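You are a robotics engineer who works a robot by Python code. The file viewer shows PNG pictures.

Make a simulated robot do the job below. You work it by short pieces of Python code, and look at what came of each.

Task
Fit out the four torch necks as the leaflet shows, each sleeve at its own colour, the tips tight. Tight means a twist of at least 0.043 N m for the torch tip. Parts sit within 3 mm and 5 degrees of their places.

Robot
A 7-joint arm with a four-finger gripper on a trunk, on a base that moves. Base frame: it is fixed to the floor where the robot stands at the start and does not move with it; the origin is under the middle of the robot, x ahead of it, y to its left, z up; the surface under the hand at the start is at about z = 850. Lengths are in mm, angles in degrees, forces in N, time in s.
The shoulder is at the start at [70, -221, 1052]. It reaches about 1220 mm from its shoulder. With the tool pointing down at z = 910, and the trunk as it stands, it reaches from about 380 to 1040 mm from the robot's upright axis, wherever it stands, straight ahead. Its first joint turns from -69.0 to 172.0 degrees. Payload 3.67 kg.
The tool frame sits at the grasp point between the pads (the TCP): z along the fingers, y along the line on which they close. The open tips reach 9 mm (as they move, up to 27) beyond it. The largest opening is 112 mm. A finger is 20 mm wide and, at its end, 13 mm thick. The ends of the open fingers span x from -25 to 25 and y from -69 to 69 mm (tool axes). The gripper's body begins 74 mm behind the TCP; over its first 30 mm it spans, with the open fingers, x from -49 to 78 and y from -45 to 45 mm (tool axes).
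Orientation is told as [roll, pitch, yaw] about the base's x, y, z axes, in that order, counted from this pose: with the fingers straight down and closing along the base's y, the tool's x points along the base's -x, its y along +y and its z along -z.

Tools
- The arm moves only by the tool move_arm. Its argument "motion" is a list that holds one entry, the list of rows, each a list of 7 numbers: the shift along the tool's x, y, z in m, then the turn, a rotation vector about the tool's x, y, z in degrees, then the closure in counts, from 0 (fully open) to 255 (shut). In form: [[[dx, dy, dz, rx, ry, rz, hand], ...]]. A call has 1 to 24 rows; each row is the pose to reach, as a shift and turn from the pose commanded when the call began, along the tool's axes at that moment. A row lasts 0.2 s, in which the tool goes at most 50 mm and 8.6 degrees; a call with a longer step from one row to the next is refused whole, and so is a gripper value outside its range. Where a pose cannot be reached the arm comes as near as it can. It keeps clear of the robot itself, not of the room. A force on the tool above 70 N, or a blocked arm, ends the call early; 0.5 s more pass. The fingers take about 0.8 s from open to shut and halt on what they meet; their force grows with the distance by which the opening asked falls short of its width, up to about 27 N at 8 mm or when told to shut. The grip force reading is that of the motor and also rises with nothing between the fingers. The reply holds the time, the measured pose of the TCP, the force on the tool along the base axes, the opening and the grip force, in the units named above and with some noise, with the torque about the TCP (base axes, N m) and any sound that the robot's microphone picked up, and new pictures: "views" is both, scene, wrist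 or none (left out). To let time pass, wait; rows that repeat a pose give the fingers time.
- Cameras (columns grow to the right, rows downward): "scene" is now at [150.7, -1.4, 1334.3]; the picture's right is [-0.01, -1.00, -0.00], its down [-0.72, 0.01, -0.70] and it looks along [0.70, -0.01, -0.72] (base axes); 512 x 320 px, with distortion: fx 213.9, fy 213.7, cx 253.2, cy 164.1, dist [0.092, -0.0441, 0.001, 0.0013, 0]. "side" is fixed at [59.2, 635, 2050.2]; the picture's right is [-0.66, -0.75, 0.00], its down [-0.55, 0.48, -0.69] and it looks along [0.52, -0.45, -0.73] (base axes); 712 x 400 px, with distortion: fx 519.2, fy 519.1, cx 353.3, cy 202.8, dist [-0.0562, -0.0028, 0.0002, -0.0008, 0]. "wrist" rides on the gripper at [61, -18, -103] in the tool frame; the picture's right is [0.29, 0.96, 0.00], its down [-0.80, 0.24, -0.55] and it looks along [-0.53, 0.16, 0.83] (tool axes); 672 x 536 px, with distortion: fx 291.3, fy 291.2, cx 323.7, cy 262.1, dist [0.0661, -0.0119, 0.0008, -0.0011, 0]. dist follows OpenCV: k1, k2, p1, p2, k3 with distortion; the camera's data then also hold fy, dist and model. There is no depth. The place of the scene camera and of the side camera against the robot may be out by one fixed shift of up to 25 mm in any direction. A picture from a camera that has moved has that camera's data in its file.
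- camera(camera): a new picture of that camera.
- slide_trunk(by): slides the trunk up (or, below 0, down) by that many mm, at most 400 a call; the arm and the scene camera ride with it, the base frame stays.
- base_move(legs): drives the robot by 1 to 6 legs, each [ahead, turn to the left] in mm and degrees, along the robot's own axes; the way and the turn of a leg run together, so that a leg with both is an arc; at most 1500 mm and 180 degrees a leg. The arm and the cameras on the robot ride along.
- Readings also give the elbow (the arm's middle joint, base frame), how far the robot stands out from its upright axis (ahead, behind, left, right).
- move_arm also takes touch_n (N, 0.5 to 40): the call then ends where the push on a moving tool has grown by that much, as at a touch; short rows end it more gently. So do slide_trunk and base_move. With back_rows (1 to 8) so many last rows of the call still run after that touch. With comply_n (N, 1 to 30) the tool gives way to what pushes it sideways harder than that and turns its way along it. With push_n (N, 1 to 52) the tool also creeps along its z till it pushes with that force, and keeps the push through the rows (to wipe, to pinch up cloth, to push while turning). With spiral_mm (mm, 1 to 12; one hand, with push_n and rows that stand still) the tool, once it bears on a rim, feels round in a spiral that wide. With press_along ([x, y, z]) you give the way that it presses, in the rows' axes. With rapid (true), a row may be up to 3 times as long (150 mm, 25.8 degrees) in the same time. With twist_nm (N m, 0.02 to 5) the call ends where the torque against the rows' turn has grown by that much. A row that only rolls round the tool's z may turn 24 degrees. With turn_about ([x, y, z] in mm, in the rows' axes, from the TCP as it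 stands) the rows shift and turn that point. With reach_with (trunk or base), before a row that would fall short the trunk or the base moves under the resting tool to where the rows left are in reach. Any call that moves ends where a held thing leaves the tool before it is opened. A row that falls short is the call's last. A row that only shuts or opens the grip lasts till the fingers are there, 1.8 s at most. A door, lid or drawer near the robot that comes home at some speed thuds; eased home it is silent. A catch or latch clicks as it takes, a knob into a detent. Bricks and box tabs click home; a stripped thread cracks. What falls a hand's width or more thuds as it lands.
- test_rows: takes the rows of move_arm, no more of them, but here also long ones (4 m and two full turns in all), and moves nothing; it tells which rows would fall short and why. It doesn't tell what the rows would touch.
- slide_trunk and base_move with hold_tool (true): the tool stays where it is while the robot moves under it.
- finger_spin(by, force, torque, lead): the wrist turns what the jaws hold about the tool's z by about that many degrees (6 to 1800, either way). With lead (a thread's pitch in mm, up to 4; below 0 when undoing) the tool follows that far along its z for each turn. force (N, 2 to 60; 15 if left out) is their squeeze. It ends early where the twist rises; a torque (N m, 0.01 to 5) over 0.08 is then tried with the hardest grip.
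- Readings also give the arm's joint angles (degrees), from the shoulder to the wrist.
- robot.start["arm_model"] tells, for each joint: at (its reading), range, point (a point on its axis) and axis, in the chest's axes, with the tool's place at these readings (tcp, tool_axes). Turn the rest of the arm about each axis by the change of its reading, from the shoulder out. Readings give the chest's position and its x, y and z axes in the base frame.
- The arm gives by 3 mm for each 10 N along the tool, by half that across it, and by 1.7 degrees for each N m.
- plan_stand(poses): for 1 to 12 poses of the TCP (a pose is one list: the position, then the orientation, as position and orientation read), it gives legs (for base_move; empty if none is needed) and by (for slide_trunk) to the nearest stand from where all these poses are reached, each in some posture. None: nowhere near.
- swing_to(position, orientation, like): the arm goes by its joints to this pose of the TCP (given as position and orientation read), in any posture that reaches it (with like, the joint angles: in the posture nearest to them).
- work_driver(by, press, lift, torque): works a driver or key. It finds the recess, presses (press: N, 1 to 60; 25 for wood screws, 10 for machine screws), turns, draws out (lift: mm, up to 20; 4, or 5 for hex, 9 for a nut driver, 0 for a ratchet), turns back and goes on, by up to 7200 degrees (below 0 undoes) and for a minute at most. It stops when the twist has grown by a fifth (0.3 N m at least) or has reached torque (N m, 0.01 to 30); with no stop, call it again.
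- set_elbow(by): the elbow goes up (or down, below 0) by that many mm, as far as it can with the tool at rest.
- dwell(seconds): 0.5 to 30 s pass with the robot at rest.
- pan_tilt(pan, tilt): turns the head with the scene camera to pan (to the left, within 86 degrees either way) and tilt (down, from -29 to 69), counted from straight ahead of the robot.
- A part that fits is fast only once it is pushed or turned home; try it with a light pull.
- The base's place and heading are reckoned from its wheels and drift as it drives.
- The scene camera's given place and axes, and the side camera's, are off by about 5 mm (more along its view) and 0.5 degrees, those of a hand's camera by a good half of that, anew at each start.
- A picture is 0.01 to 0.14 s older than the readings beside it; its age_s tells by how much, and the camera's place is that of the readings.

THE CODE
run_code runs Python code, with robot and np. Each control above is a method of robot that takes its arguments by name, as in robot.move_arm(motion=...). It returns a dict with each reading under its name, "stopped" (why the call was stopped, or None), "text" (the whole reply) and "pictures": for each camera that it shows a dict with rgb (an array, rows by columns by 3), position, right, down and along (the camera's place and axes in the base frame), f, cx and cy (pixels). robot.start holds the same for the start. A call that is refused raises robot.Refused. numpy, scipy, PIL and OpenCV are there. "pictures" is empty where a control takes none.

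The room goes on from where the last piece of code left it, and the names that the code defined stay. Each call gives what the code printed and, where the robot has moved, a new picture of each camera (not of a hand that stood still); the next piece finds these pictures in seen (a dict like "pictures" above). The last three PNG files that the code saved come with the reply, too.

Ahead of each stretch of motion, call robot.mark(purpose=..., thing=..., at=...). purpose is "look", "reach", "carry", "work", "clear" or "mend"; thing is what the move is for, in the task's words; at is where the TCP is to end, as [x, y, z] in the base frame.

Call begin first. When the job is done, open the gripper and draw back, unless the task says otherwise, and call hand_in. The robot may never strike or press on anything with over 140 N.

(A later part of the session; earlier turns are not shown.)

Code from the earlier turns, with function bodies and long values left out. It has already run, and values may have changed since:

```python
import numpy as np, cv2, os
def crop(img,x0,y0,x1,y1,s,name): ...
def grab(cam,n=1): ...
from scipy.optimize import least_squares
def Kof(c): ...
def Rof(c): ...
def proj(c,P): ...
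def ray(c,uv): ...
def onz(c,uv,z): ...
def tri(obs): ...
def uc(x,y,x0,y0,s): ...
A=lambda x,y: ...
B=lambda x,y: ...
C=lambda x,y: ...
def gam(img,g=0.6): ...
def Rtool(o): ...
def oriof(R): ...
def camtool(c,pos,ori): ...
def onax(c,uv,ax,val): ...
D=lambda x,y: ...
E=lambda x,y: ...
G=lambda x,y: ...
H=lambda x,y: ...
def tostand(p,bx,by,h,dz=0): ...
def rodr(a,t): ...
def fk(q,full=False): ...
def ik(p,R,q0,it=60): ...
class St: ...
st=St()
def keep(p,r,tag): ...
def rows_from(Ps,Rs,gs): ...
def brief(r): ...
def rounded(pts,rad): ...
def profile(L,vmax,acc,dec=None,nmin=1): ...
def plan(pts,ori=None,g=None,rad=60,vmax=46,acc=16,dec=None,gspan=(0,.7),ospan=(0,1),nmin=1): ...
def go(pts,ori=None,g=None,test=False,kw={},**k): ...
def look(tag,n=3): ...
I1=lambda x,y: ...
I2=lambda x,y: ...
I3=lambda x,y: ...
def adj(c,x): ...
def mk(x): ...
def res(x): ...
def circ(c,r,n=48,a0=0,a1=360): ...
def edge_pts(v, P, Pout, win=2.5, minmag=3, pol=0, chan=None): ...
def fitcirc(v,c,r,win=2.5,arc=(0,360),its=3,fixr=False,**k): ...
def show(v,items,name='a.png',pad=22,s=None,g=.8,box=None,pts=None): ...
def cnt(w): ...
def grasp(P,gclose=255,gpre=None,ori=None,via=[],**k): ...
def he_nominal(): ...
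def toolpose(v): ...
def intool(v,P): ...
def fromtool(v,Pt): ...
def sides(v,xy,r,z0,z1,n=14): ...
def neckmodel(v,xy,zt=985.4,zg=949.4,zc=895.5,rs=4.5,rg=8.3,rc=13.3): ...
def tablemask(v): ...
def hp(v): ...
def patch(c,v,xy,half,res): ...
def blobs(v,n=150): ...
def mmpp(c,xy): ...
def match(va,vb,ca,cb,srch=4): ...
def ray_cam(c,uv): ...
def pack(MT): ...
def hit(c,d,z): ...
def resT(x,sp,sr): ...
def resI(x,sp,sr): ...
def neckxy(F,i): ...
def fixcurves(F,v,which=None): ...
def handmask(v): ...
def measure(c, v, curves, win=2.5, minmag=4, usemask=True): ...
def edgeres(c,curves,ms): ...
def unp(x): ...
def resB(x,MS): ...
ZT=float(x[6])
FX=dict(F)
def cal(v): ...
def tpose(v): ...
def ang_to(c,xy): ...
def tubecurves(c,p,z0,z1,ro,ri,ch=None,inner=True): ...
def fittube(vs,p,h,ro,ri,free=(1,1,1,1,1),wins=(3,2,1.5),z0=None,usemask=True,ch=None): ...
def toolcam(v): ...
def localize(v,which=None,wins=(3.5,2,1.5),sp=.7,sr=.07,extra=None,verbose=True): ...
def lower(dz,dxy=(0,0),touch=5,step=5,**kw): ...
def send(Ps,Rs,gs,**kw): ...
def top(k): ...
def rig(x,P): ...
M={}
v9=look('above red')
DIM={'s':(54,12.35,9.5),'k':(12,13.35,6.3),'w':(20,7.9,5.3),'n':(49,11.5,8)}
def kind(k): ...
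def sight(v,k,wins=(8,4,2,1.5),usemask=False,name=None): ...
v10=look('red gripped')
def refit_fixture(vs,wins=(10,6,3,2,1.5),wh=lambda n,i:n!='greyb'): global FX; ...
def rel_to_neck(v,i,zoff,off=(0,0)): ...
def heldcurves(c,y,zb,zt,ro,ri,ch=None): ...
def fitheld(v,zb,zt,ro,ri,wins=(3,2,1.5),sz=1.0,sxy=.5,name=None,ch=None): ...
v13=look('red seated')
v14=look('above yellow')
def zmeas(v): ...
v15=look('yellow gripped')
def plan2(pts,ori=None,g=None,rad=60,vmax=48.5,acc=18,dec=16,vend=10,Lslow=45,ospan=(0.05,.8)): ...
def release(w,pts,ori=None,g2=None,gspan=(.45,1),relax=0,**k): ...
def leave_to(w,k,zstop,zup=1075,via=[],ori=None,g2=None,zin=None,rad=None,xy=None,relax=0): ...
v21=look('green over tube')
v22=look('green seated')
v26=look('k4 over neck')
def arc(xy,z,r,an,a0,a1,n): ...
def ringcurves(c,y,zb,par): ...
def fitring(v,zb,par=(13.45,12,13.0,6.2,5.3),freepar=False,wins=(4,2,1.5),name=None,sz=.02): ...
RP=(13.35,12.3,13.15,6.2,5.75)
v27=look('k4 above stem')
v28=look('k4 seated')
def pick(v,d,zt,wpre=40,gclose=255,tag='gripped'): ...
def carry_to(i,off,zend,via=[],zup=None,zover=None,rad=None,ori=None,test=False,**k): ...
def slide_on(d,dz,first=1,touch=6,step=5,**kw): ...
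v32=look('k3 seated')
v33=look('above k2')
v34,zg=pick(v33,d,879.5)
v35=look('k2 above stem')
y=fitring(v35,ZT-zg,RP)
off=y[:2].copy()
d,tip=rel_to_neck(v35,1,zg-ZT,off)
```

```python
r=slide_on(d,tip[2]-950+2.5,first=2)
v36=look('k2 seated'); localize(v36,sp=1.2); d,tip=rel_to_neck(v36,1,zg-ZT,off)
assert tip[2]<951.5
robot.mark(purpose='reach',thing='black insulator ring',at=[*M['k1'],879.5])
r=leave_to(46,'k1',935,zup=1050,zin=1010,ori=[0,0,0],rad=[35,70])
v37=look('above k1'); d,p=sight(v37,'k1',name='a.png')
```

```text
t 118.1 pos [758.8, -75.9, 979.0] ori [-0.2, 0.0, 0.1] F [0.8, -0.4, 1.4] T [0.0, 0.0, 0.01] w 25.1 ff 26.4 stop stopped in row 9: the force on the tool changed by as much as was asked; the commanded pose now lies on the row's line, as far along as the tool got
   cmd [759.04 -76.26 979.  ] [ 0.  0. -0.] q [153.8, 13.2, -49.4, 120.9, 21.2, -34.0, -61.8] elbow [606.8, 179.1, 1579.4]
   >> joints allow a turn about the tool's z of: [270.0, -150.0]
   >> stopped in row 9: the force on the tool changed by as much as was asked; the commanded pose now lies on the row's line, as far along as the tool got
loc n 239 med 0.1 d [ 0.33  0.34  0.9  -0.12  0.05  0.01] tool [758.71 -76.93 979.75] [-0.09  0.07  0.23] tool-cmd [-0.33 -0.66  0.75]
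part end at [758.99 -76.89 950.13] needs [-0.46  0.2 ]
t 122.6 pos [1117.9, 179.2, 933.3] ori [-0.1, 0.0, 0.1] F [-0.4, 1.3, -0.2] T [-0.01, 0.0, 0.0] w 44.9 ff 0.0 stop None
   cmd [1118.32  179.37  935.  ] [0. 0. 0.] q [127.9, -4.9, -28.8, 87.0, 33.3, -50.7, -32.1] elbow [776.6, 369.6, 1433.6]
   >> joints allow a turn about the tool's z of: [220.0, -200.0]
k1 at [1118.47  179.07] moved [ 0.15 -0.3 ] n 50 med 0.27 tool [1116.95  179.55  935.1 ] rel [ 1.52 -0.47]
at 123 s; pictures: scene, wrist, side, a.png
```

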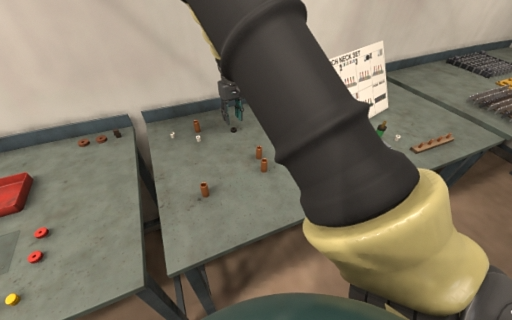

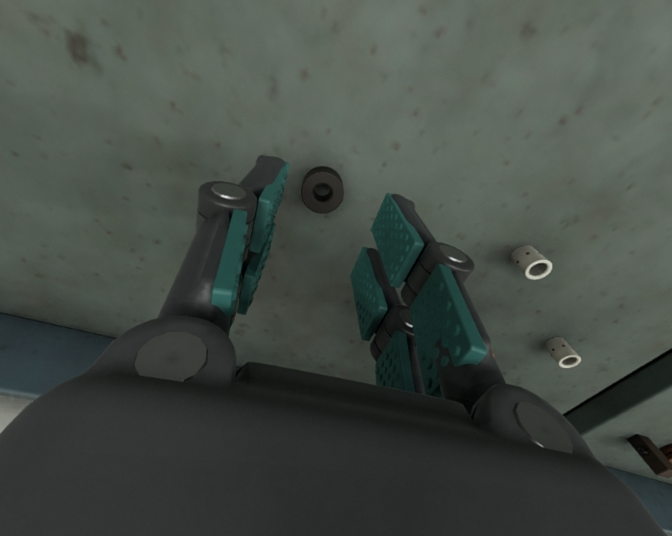

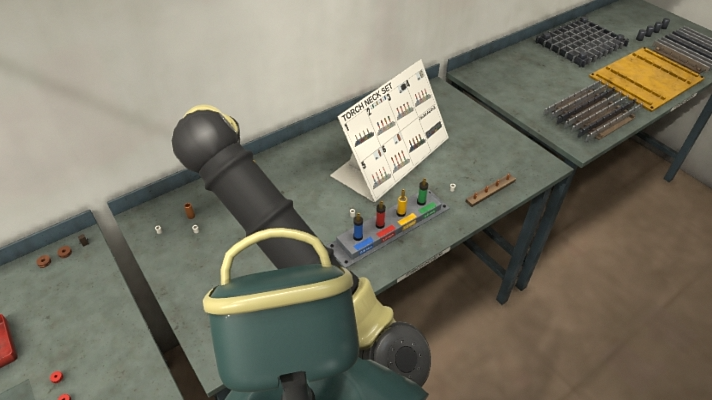

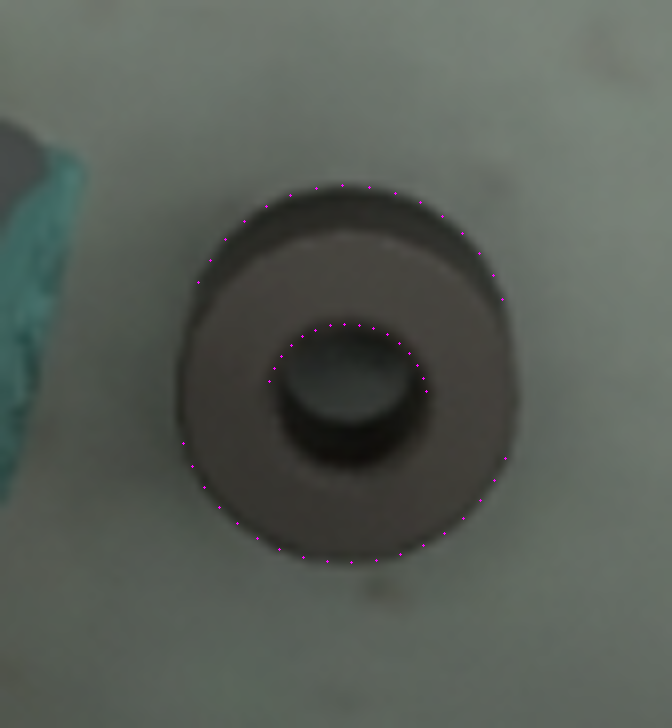

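```python
v38,zg=pick(v37,d,879.5); print(zg); y=fitring(v38,ZT-zg,RP); off=y[:2].copy()
assert 22<st.last['grip_width']<28 and np.abs(off).max()<3
robot.mark(purpose='carry',thing='black insulator ring',at=[*neckxy(FX,2),980])
r=carry_to(2,off,989+(zg-ZT),zup=1000,rad=[80,36])
v39=look('k1 above stem'); localize(v39,sp=1.2); y=fitring(v39,ZT-zg,RP); off=y[:2].copy(); d,tip=rel_to_neck(v39,2,zg-ZT,off)
```

```text
t 124.4 pos [1118.3, 179.5, 879.2] ori [-0.1, 0.1, 0.1] F [0.0, 0.3, -0.5] T [-0.02, -0.04, -0.01] w 25.5 ff 26.3 stop None
   cmd [1119.84  178.9   880.3 ] [0. 0. 0.] q [124.0, -3.9, -27.7, 86.5, 34.8, -47.1, -33.0] elbow [794.6, 362.6, 1403.9]
   >> mean force: [0.1, -0.22, 0.16]
   >> joints allow a turn about the tool's z of: [220.0, -200.0]
879.3785182837521
ring [ 0.34 -0.03  0.  ] par [13.35 12.3  13.15  6.2   5.75] res [0.04, -0.11, -0.15, -0.03, 0.1]
t 128.4 pos [751.0, -155.9, 1017.3] ori [-0.3, 0.0, 0.0] F [0.2, -0.3, -0.6] T [0.02, 0.01, -0.03] w 25.5 ff 27.4 stop None
   cmd [ 750.9  -155.77 1018.09] [0. 0. 0.] q [155.3, 16.5, -55.6, 113.1, 17.4, -40.8, -63.9] elbow [592.1, 145.7, 1580.1]
   >> joints allow a turn about the tool's z of: [280.0, -130.0]
loc n 271 med 0.1 d [-1.77  0.58  1.   -0.12  0.03 -0.03] tool [ 749.98 -157.01 1017.92] [-0.21  0.12  0.21] tool-cmd [-0.93 -1.25 -0.17]
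ring [ 0.39  0.09 -0.  ] par [13.35 12.3  13.15  6.2   5.75] res [0.05, -0.01, -0.0, -0.01, 0.05]
part end at [ 750.3  -157.02  988.83] needs [0.14 0.93]
at 128 s; pictures: scene, wrist, side
```

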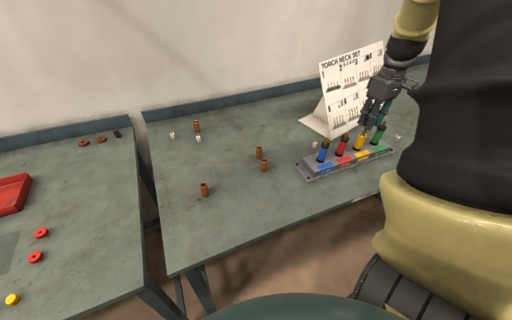

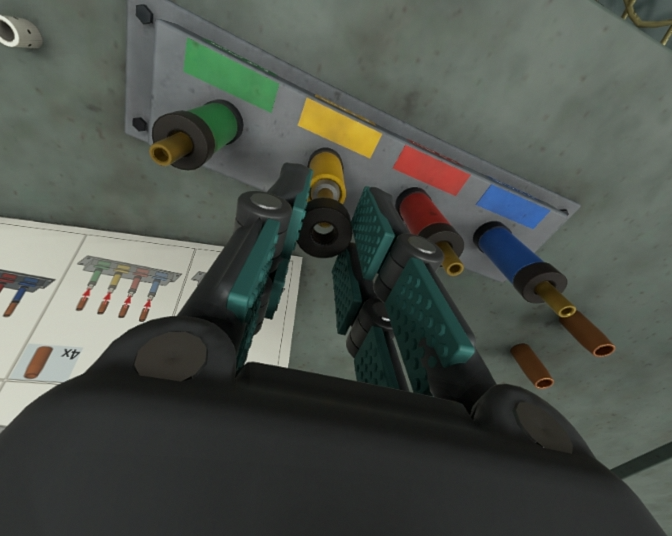

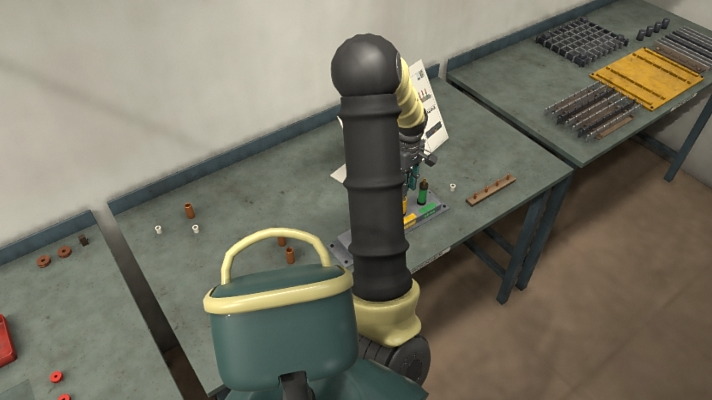

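```python
r=slide_on(d,tip[2]-950+2.5,first=1)
v40=look('k1 seated'); localize(v40,sp=1.2); d,tip=rel_to_neck(v40,2,zg-ZT,off)
print(fittube([v9,v10,v14,v15],M['w1'],20,7.9,5.3,usemask=False,wins=(4,2,1.5)))
print(fittube([v21,v22,v26,v27,v28],M['w4'],20,7.9,5.3,usemask=False,wins=(4,2,1.5)))
c=cal(v15); sight(v15,'w1'); show(c,[circ(np.r_[M['w1'],ZT+z],7.9,40) for z in (0,10,20)],'a.png',pad=8)
c=cal(v22); show(c,[circ(np.r_[M['w4'],ZT+z],7.9,40) for z in (0,10,20)],'b.png',pad=8)
sight(v37,'w2',name='c.png'); sight(v13,'w3'); sight(v35,'w3')
```

```text
t 131.2 pos [751.1, -156.5, 979.0] ori [-0.3, 0.0, 0.0] F [-0.7, 0.4, 2.6] T [0.0, 0.01, 0.01] w 25.5 ff 26.4 stop stopped in row 10: the force on the tool changed by as much as was asked; the commanded pose now lies on the row's line, as far along as the tool got
   cmd [ 751.05 -154.84  979.  ] [0. 0. 0.] q [153.7, 19.3, -53.8, 113.8, 17.6, -36.7, -64.0] elbow [599.7, 123.6, 1564.6]
   >> joints allow a turn about the tool's z of: [280.0, -140.0]
   >> stopped in row 10: the force on the tool changed by as much as was asked; the commanded pose now lies on the row's line, as far along as the tool got
loc n 276 med 0.1 d [-0.   -0.11 -1.09 -0.06 -0.01 -0.07] tool [ 750.48 -156.1   979.03] [-0.24  0.14  0.19] tool-cmd [-0.57 -1.26  0.03]
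part end at [ 750.79 -156.13  949.94] needs [-0.35  0.03]
(array([1197.79,  421.3 ,   20.83,    8.08,    5.42]), 169, 0.27861983582854405)
(array([ 736.56, -378.2 ,   19.53,    8.1 ,    5.74]), 327, 0.11857311486530829)
w1 at [1197.49  422.87] moved [-0.22  1.7 ] n 55 med 0.29 tool [1250.42  300.37  907.89] rel [-52.92 122.5 ]
w2 at [1125.38  336.55] moved [0.56 0.12] n 55 med 0.17 tool [1116.95  179.55  935.1 ] rel [  8.43 157.  ]
w3 at [865.04 -62.28] moved [-1.15 -1.33] n 57 med 0.39 tool [757.91 -76.74 951.7 ] rel [107.13  14.45]
w3 at [865.01 -62.24] moved [-0.03  0.04] n 57 med 0.21 tool [ 758.34  -76.93 1018.29] rel [106.67  14.69]
at 131 s; pictures: scene, wrist, side, a.png, b.png, c.png
```

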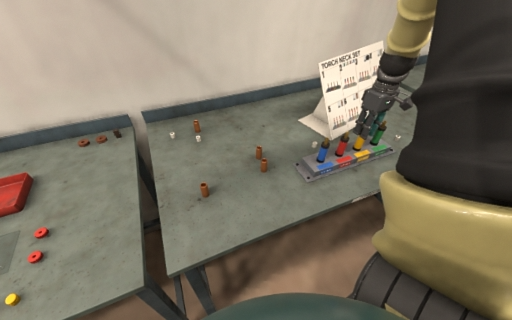

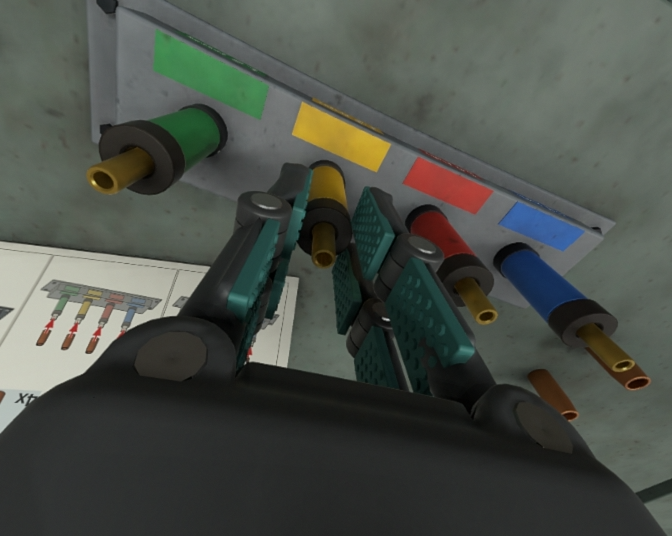

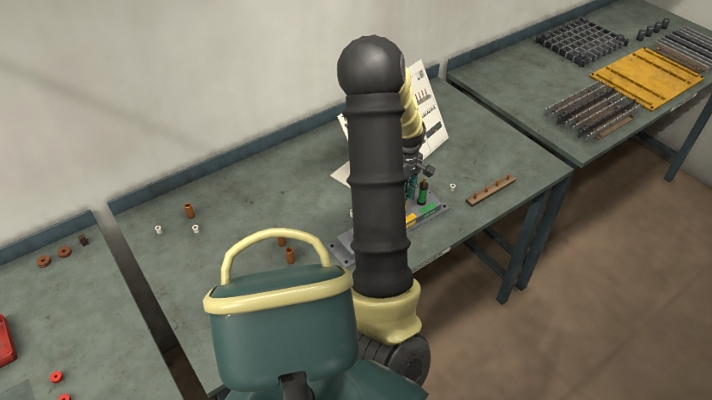

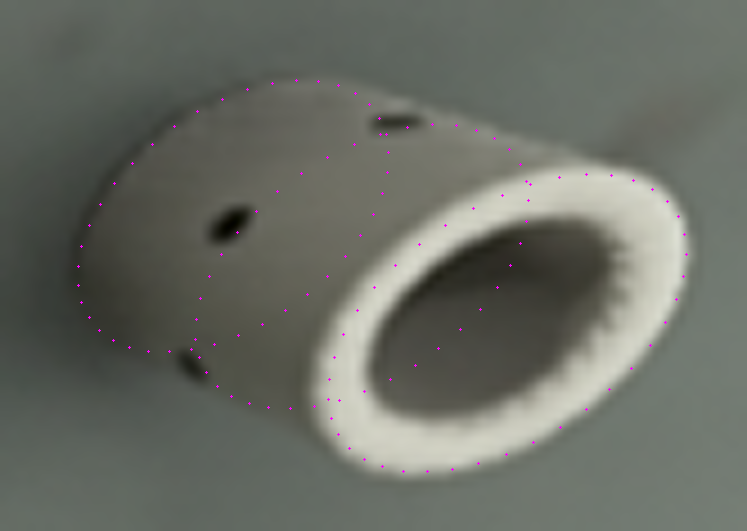

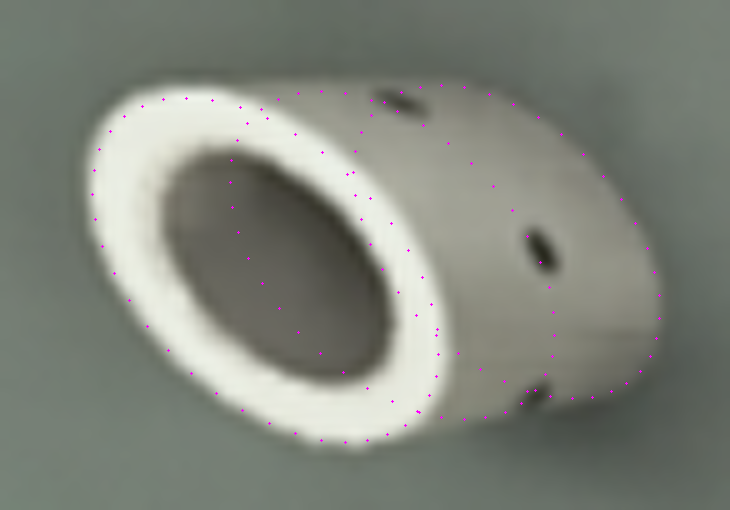

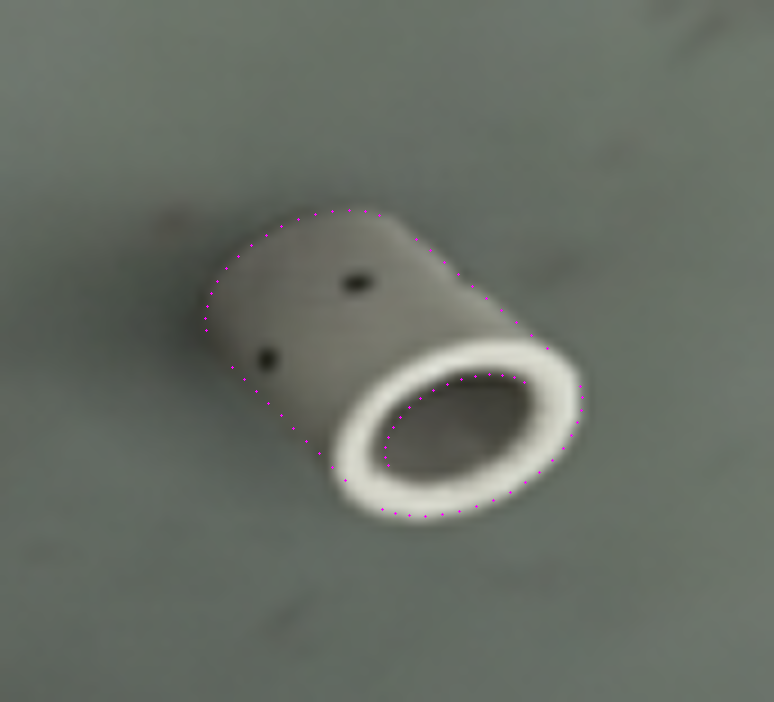

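```python
DIM['w']=(20,8.1,5.6)
st.R=Rtool([-0.22,0.03,0.05])
robot.mark(purpose='reach',thing='white diffuser',at=[*M['w3'],881.5])
r=leave_to(42,'w3',940,zup=1045,zin=1035,ori=[0,0,0],rad=[30,60],g2=cnt(38))
v41=look('above w3'); d,p=sight(v41,'w3',name='a.png')
```

```text
t 133.9 pos [863.7, -63.9, 938.8] ori [-0.3, -0.1, 0.0] F [-0.1, 0.6, 0.0] T [-0.02, -0.04, -0.01] w 36.5 ff 0.1 stop None
   cmd [865.01 -62.24 940.  ] [ 0.  0. -0.] q [144.5, 14.2, -41.2, 110.8, 23.4, -35.6, -55.0] elbow [674.9, 183.4, 1532.3]
   >> joints allow a turn about the tool's z of: [260.0, -180.0]
w3 at [865.79 -62.55] moved [ 0.78 -0.31] n 66 med 0.15 tool [864.97 -64.55 941.2 ] rel [0.82 2.  ]
at 134 s; pictures: scene, wrist, side, a.png
```

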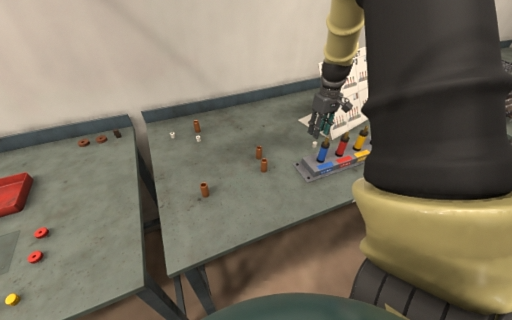

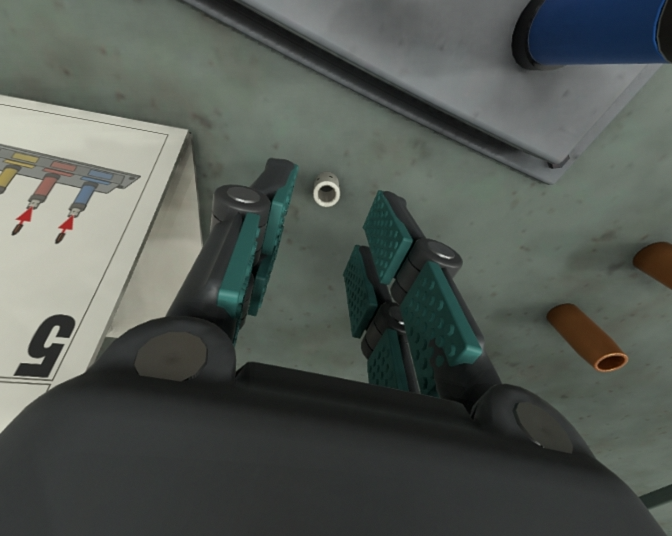

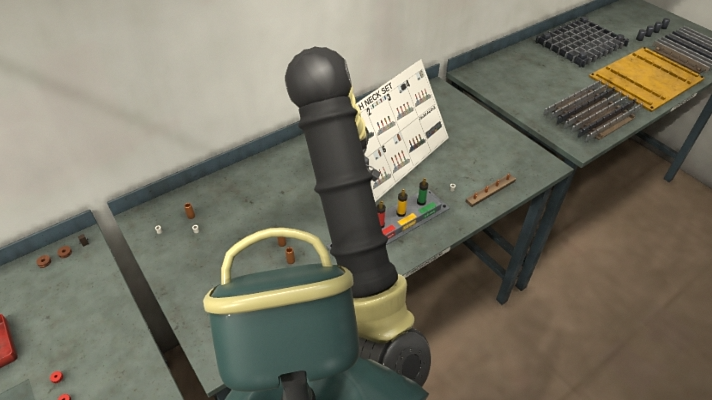

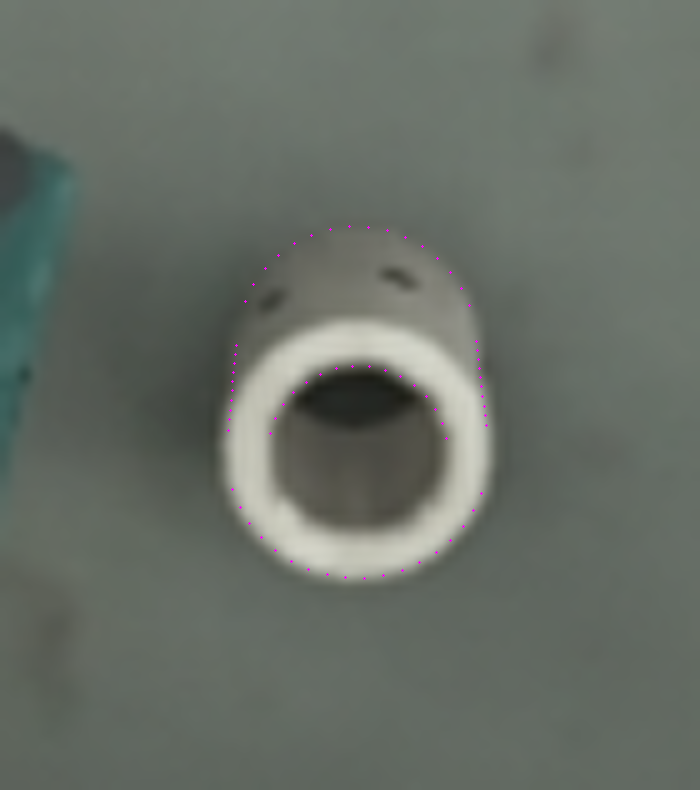

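```python
v42,zg=pick(v41,d,881.5,wpre=32,gclose=cnt(9)); print(zg)
crop(gam(v42['rgb'],.6),270,160,390,300,7,'a.png')
```

```text
t 135.8 pos [865.4, -61.3, 881.7] ori [-0.2, 0.0, 0.0] F [-0.1, 0.0, -0.3] T [-0.03, -0.02, 0.01] w 12.9 ff 11.8 stop None
   cmd [865.83 -60.24 881.5 ] [ 0.  0. -0.] q [140.4, 17.6, -38.2, 110.8, 24.8, -30.2, -56.0] elbow [701.0, 155.8, 1500.7]
   >> mean force: [0.33, -0.11, -0.06]
   >> joints allow a turn about the tool's z of: [260.0, -190.0]
881.8036513943092
at 136 s; pictures: scene, wrist, side, a.png
```

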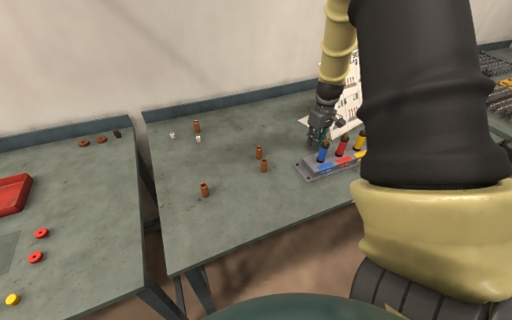

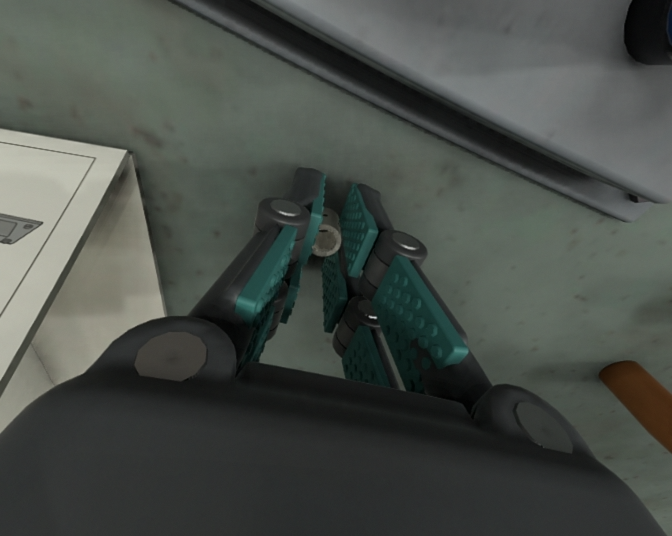

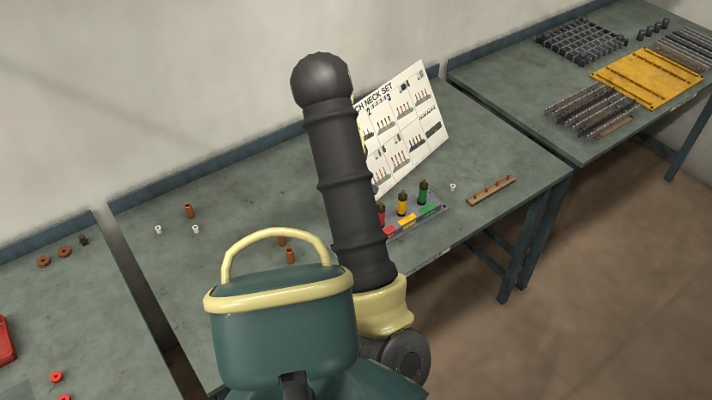

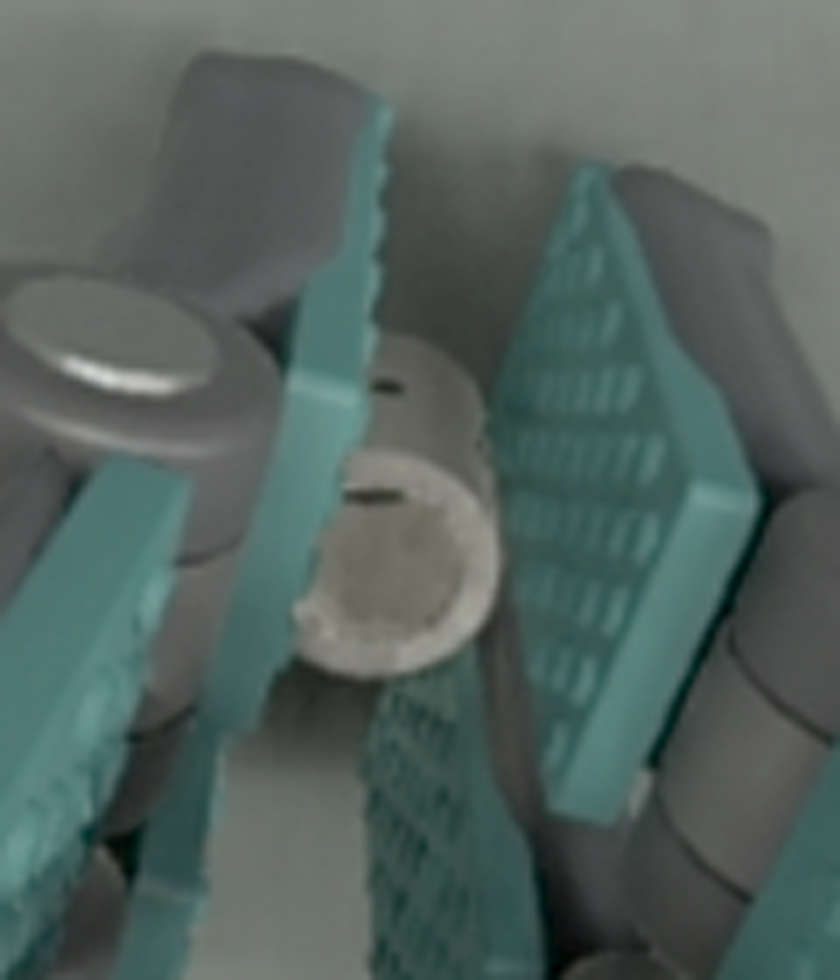

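```python
def difcurves(c,y,zb,par):
    ro,h,ri=par; t=np.array(y[:2]); b=t+y[2:4]; an=ang_to(c,t); zb=zb+y[4]
    return [('bot',0,*arc(b,zb+.3,ro,an,-80,0,12),None),('topn',0,*arc(t,zb+h,ro-.1,an,-80,10,12),(-.33,-.33,-.33)),
            ('topf',0,*arc(t,zb+h-.2,ro,an,130,270,18),(-.5,-.2,-.3)),('inn',0,*arc(t,zb+h,ri,an,-100,15,12),(.33,.33,.33))]
def fitdif(v,zb,par=(8.1,20,5.6),wins=(4,2,1.5),name=None,sz=.02,stilt=.3):
    c=toolcam(v); y=np.zeros(5)
    for w in wins:
        ms=measure(c,v,difcurves(c,y,zb,par),w,minmag=.8,usemask=False)
        s=least_squares(lambda y:np.r_[edgeres(c,difcurves(c,y,zb,par),ms)/.3,y[4]/sz,y[2:4]/stilt],y,loss='soft_l1'); y=s.x
    cu=difcurves(c,y,zb,par)
    if name: show(c|{'rgb':v['rgb']},[q[2] for q in cu],name,pts=np.concatenate([m[1] for m in ms if m]),g=.6,pad=10)
    print('diffuser top',y[:2],'bottom',y[:2]+y[2:4],'dz',y[4],'res',[None if m is None else round(float(np.median(edgeres(c,[q],[m]))),2) for q,m in zip(cu,ms)])
    return y[:2]+y[2:4]
off=fitdif(v42,ZT-zg,name='a.png')
assert np.abs(off).max()<2
robot.mark(purpose='carry',thing='white diffuser',at=[*neckxy(FX,2),994])
r=carry_to(2,off,989+(zg-ZT),zup=1060,rad=[45,36])
v43=look('w3 above stem'); localize(v43,sp=1.2,which=lambda n,i:n not in('greyb','stemb')); off=fitdif(v43,ZT-zg,name='b.png'); d,tip=rel_to_neck(v43,2,zg-ZT,off)
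```

```text
diffuser top [0.9  0.31] bottom [1.11 0.33] dz 0.0021662805819771713 res [-0.02, -0.21, -0.18, -0.15]
t 138.6 pos [748.6, -156.3, 1020.3] ori [-0.2, -0.1, 0.0] F [0.3, -0.3, -0.2] T [-0.03, -0.01, 0.02] w 12.9 ff 11.3 stop None
   cmd [ 750.13 -156.12 1020.52] [ 0.  0. -0.] q [156.4, 16.8, -55.3, 113.2, 15.8, -40.8, -62.7] elbow [583.6, 142.3, 1586.7]
   >> joints allow a turn about the tool's z of: [280.0, -130.0]
loc n 265 med 0.1 d [ 0.46  0.18 -0.24 -0.08 -0.02 -0.03] tool [ 748.67 -156.43 1020.53] [-0.08  0.06  0.21] tool-cmd [-1.46 -0.31  0.01]
diffuser top [0.7 0.2] bottom [0.92 0.21] dz -0.0005594202345882509 res [0.0, 0.01, 0.14, 0.2]
part end at [ 749.56 -156.26  989.01] needs [0.88 0.17]
at 139 s; pictures: scene, wrist, side, a.png, b.png
```

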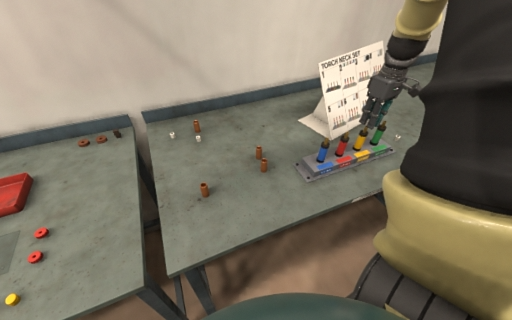

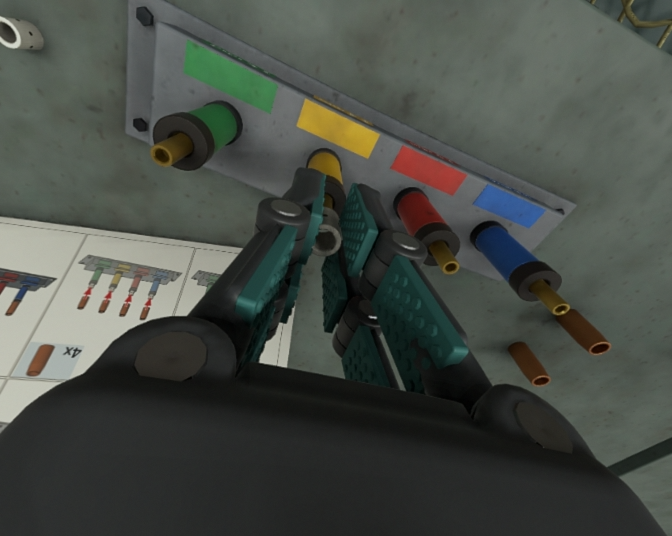

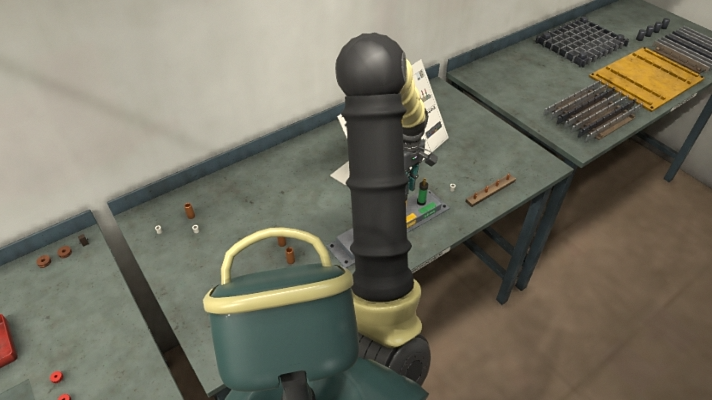

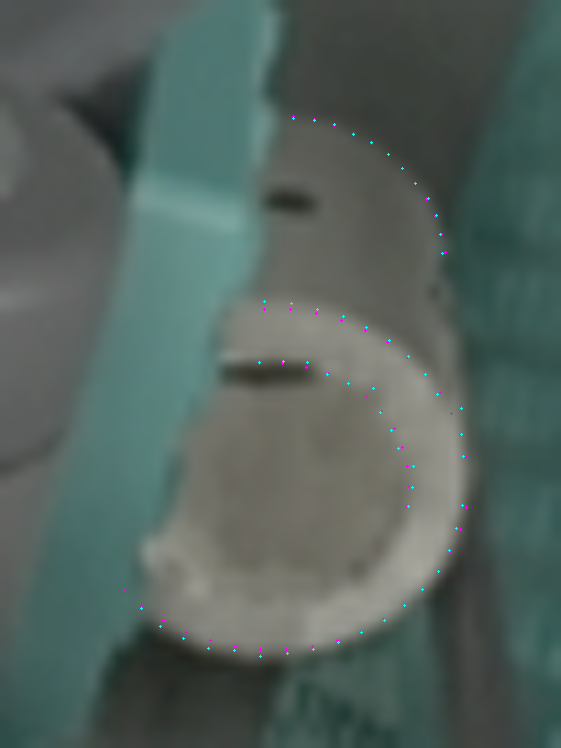

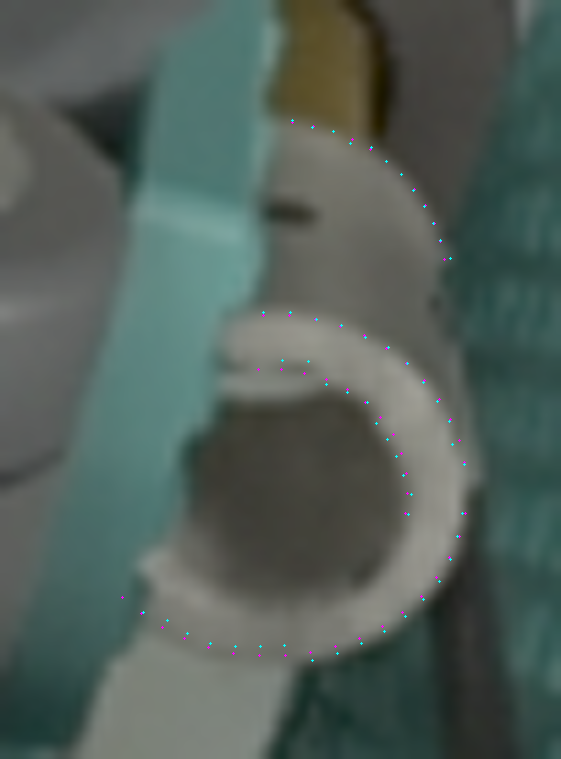

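```python
d,tip=rel_to_neck(v43,2,zg-ZT,[0.7,0.2])
r=slide_on(d,tip[2]-962+2.5,first=1,touch=5)
WH=lambda n,i:n not in('greyb','stemb')
v44=look('w3 seated'); localize(v44,sp=1.2,which=WH); off=fitdif(v44,ZT-zg,name='b.png'); d,tip=rel_to_neck(v44,2,zg-ZT,off)
```

```text
part end at [ 749.34 -156.27  989.01] needs [1.1  0.18]
t 139.9 pos [750.5, -157.1, 1013.6] ori [-0.2, 0.0, 0.0] F [0.4, 0.1, 0.6] T [0.03, 0.01, 0.01] w 12.9 ff 11.1 stop stopped in row 4: the force on the tool changed by as much as was asked; the commanded pose now lies on the row's line, as far along as the tool got
   cmd [ 751.23 -155.94 1013.6 ] [ 0.  0. -0.] q [156.0, 17.3, -54.9, 113.1, 15.8, -40.2, -62.6] elbow [583.1, 138.9, 1580.0]
   >> joints allow a turn about the tool's z of: [280.0, -130.0]
   >> stopped in row 4: the force on the tool changed by as much as was asked; the commanded pose now lies on the row's line, as far along as the tool got
loc n 266 med 0.1 d [ 0.2   0.14  0.62 -0.05  0.01  0.08] tool [ 750.4  -156.75 1014.61] [-0.08  0.04  0.21] tool-cmd [-0.83 -0.81  1.01]
diffuser top [0.72 0.21] bottom [0.95 0.24] dz -0.0004080747425762368 res [0.02, 0.0, 0.14, 0.16]
part end at [ 751.32 -156.55  983.09] needs [-0.88  0.45]
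at 140 s; pictures: scene, wrist, side, b.png
```

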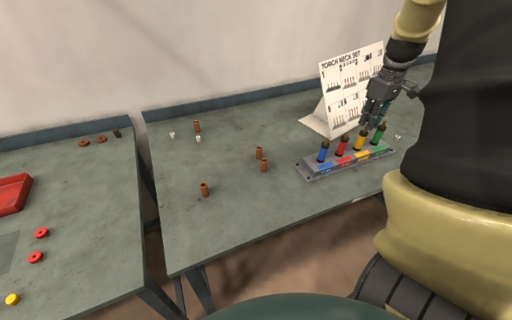

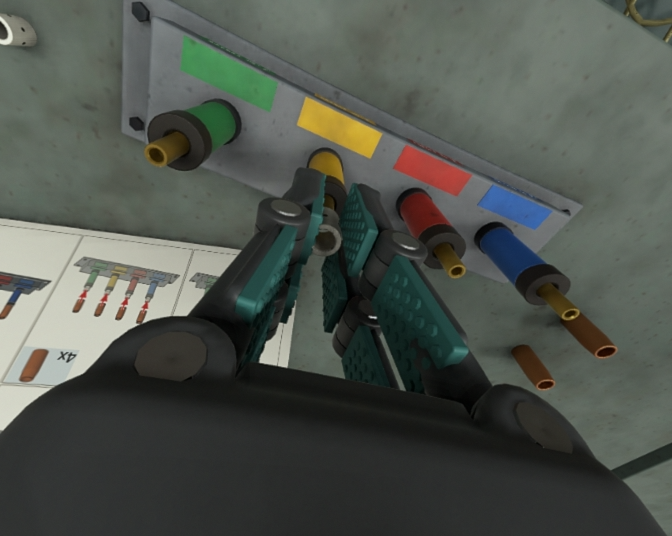

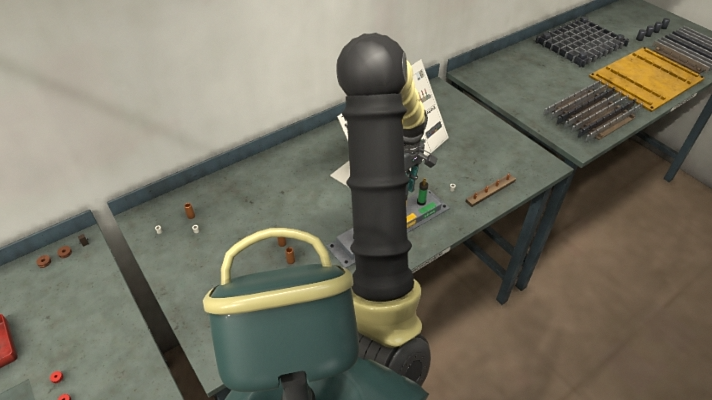

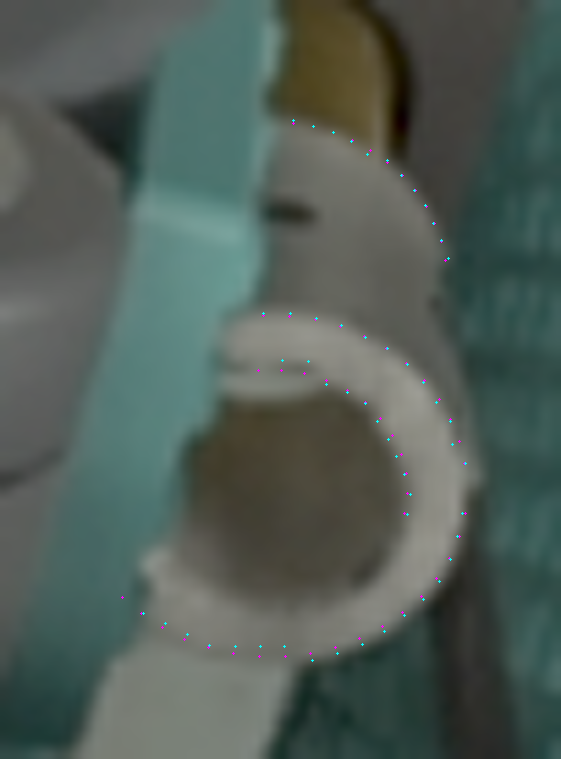

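```python
r=slide_on([-0.75,0.45],tip[2]-962+2.5,first=0,touch=5,step=4)
v45=look('w3 seated'); localize(v45,sp=1.2,which=WH); off=fitdif(v45,ZT-zg,name='b.png'); d,tip=rel_to_neck(v45,2,zg-ZT,off)
```

```text
t 142.3 pos [749.3, -156.5, 992.1] ori [-0.2, 0.0, 0.0] F [-0.3, -0.3, 1.0] T [0.05, 0.03, 0.04] w 12.9 ff 11.2 stop stopped in row 8: the force on the tool changed by as much as was asked; the commanded pose now lies on the row's line, as far along as the tool got
   cmd [ 750.48 -155.49  992.1 ] [ 0.  0. -0.] q [155.2, 18.9, -54.1, 113.6, 15.8, -37.9, -62.6] elbow [591.9, 127.0, 1573.9]
   >> joints allow a turn about the tool's z of: [280.0, -140.0]
   >> stopped in row 8: the force on the tool changed by as much as was asked; the commanded pose now lies on the row's line, as far along as the tool got
loc n 257 med 0.1 d [ 1.42 -0.3   0.68 -0.22 -0.07 -0.06] tool [ 749.55 -156.66  993.27] [-0.07  0.08  0.22] tool-cmd [-0.93 -1.17  1.17]
diffuser top [0.68 0.32] bottom [1.01 0.26] dz -0.0001704686727762849 res [0.0, 0.21, -0.01, -0.3]
part end at [ 750.52 -156.44  961.75] needs [-0.08  0.34]
at 142 s; pictures: scene, wrist, side, b.png
```

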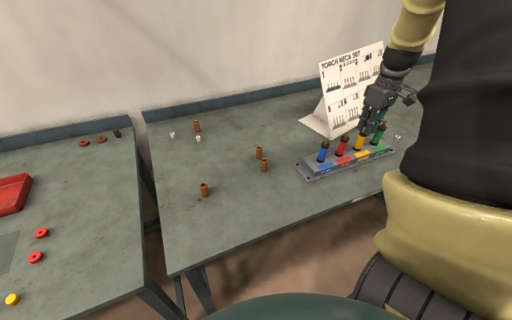

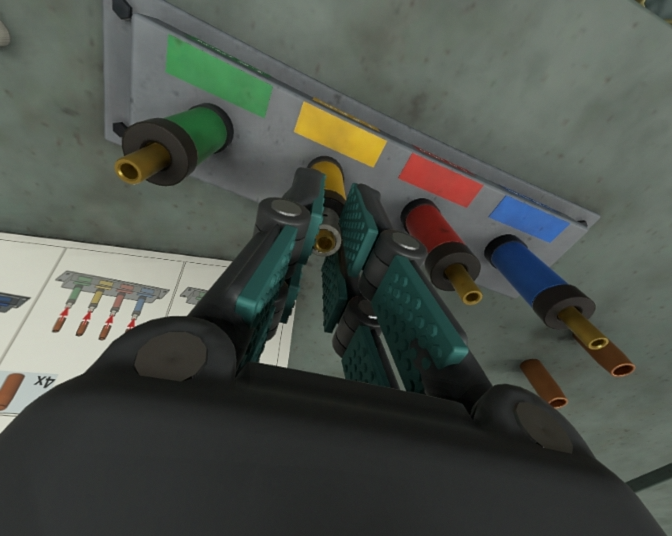

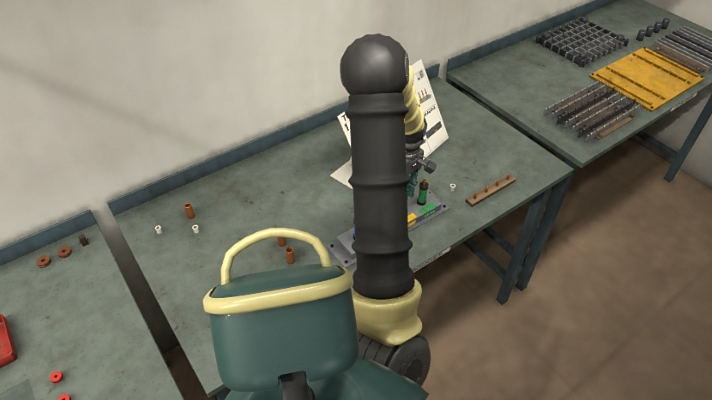

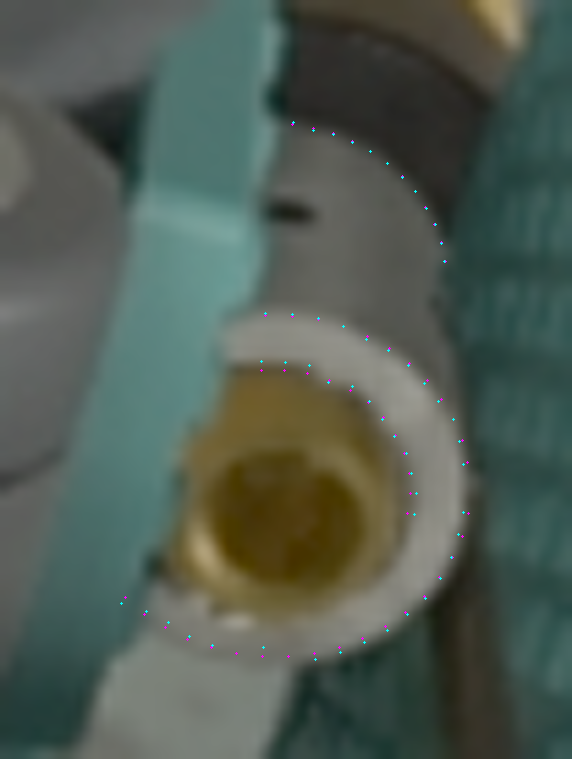

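```python
st.R=Rtool([-0.15,-0.02,0.0])
robot.mark(purpose='reach',thing='white diffuser',at=[*M['w2'],881.5])
r=leave_to(36,'w2',940,zup=1050,zin=1010,ori=[0,0,0],rad=[30,70])
v46=look('above w2'); d,p=sight(v46,'w2',name='a.png')
```

```text
t 146.8 pos [1123.7, 337.4, 943.5] ori [0.1, -0.1, 0.1] F [1.4, 0.3, 0.1] T [-0.03, -0.03, 0.0] w 35.3 ff 0.1 stop None
   cmd [1125.38  336.55  940.  ] [0. 0. 0.] q [130.7, -11.5, -18.3, 87.2, 28.5, -49.7, -17.3] elbow [746.5, 436.2, 1449.1]
   >> joints allow a turn about the tool's z of: [60.0, -210.0]
w2 at [1124.96  336.7 ] moved [-0.42  0.15] n 70 med 0.1 tool [1124.    337.9   942.48] rel [ 0.96 -1.2 ]
at 147 s; pictures: scene, wrist, side, a.png
```

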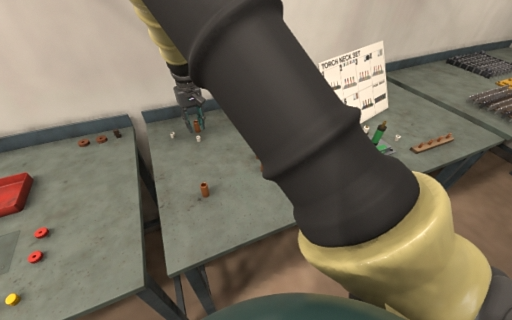

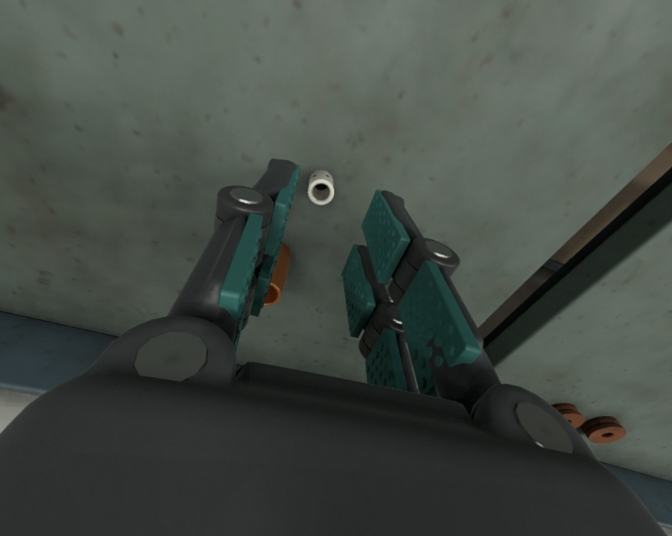

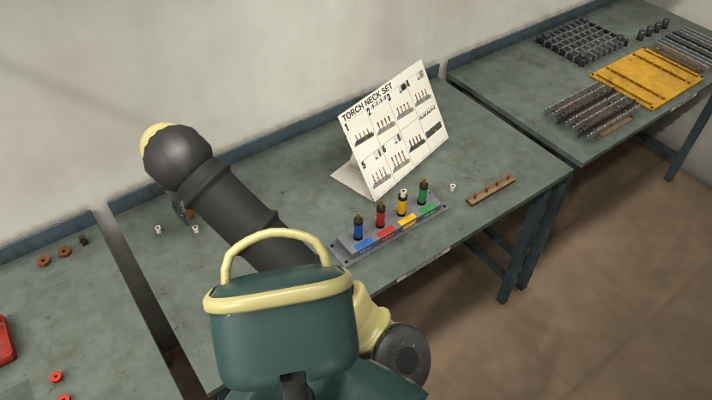

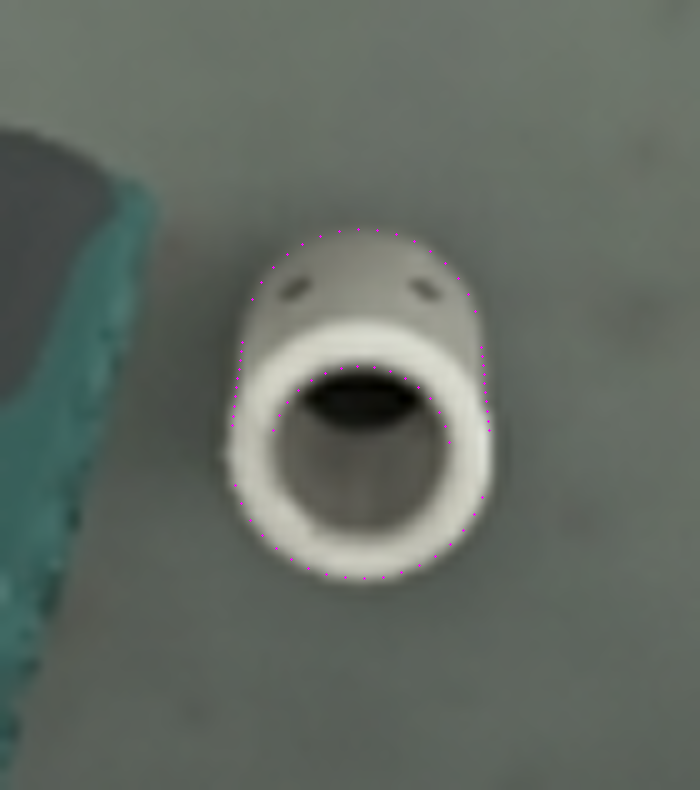

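```python
v47,zg=pick(v46,d,881.5,wpre=32,gclose=cnt(8)); print(zg); off=fitdif(v47,ZT-zg,name='a.png')
assert 11<st.last['grip_width']<17 and np.abs(off).max()<2.5
robot.mark(purpose='carry',thing='white diffuser',at=[*neckxy(FX,0),994])
r=carry_to(0,off,989+(zg-ZT),zup=1000,rad=[80,36],vend=6,Lslow=12)
v48=look('w2 above stem'); localize(v48,sp=1.2,which=WH); off=fitdif(v48,ZT-zg,name='b.png'); d,tip=rel_to_neck(v48,0,zg-ZT,off)
```

```text
t 148.9 pos [1125.8, 335.8, 881.1] ori [0.2, 0.0, 0.1] F [-0.8, 0.1, -0.1] T [-0.02, -0.03, 0.0] w 12.6 ff 14.8 stop None
   cmd [1126.34  335.34  878.51] [0. 0. 0.] q [126.4, -10.4, -17.1, 86.9, 28.7, -45.3, -17.5] elbow [774.2, 427.9, 1417.2]
   >> mean force: [0.07, 0.03, -0.34]
   >> joints allow a turn about the tool's z of: [90.0, -210.0]
881.2760459245073
diffuser top [0.93 0.35] bottom [1.12 0.21] dz 0.0015178487582074335 res [0.01, -0.3, -0.03, -0.32]
t 152.9 pos [764.3, 2.2, 1021.1] ori [0.2, 0.0, 0.1] F [-0.8, 0.3, 0.2] T [0.0, -0.01, -0.02] w 12.6 ff 14.0 stop None
   cmd [ 766.29    2.8  1019.99] [0. 0. 0.] q [161.1, 8.6, -42.6, 126.0, 11.7, -35.1, -46.8] elbow [549.3, 217.9, 1614.8]
   >> joints allow a turn about the tool's z of: [270.0, -150.0]
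loc n 176 med 0.1 d [ 0.3   0.3  -0.07 -0.15 -0.09 -0.04] tool [ 764.69    0.82 1021.72] [0.25 0.18 0.16] tool-cmd [-1.6  -1.98  1.73]
diffuser top [0.72 0.36] bottom [1.1 0.1] dz 0.00014638196162269237 res [-0.0, -0.16, 0.02, -0.09]
part end at [765.68   1.05 990.73] needs [0.93 1.66]
at 153 s; pictures: scene, wrist, side, a.png, b.png
```

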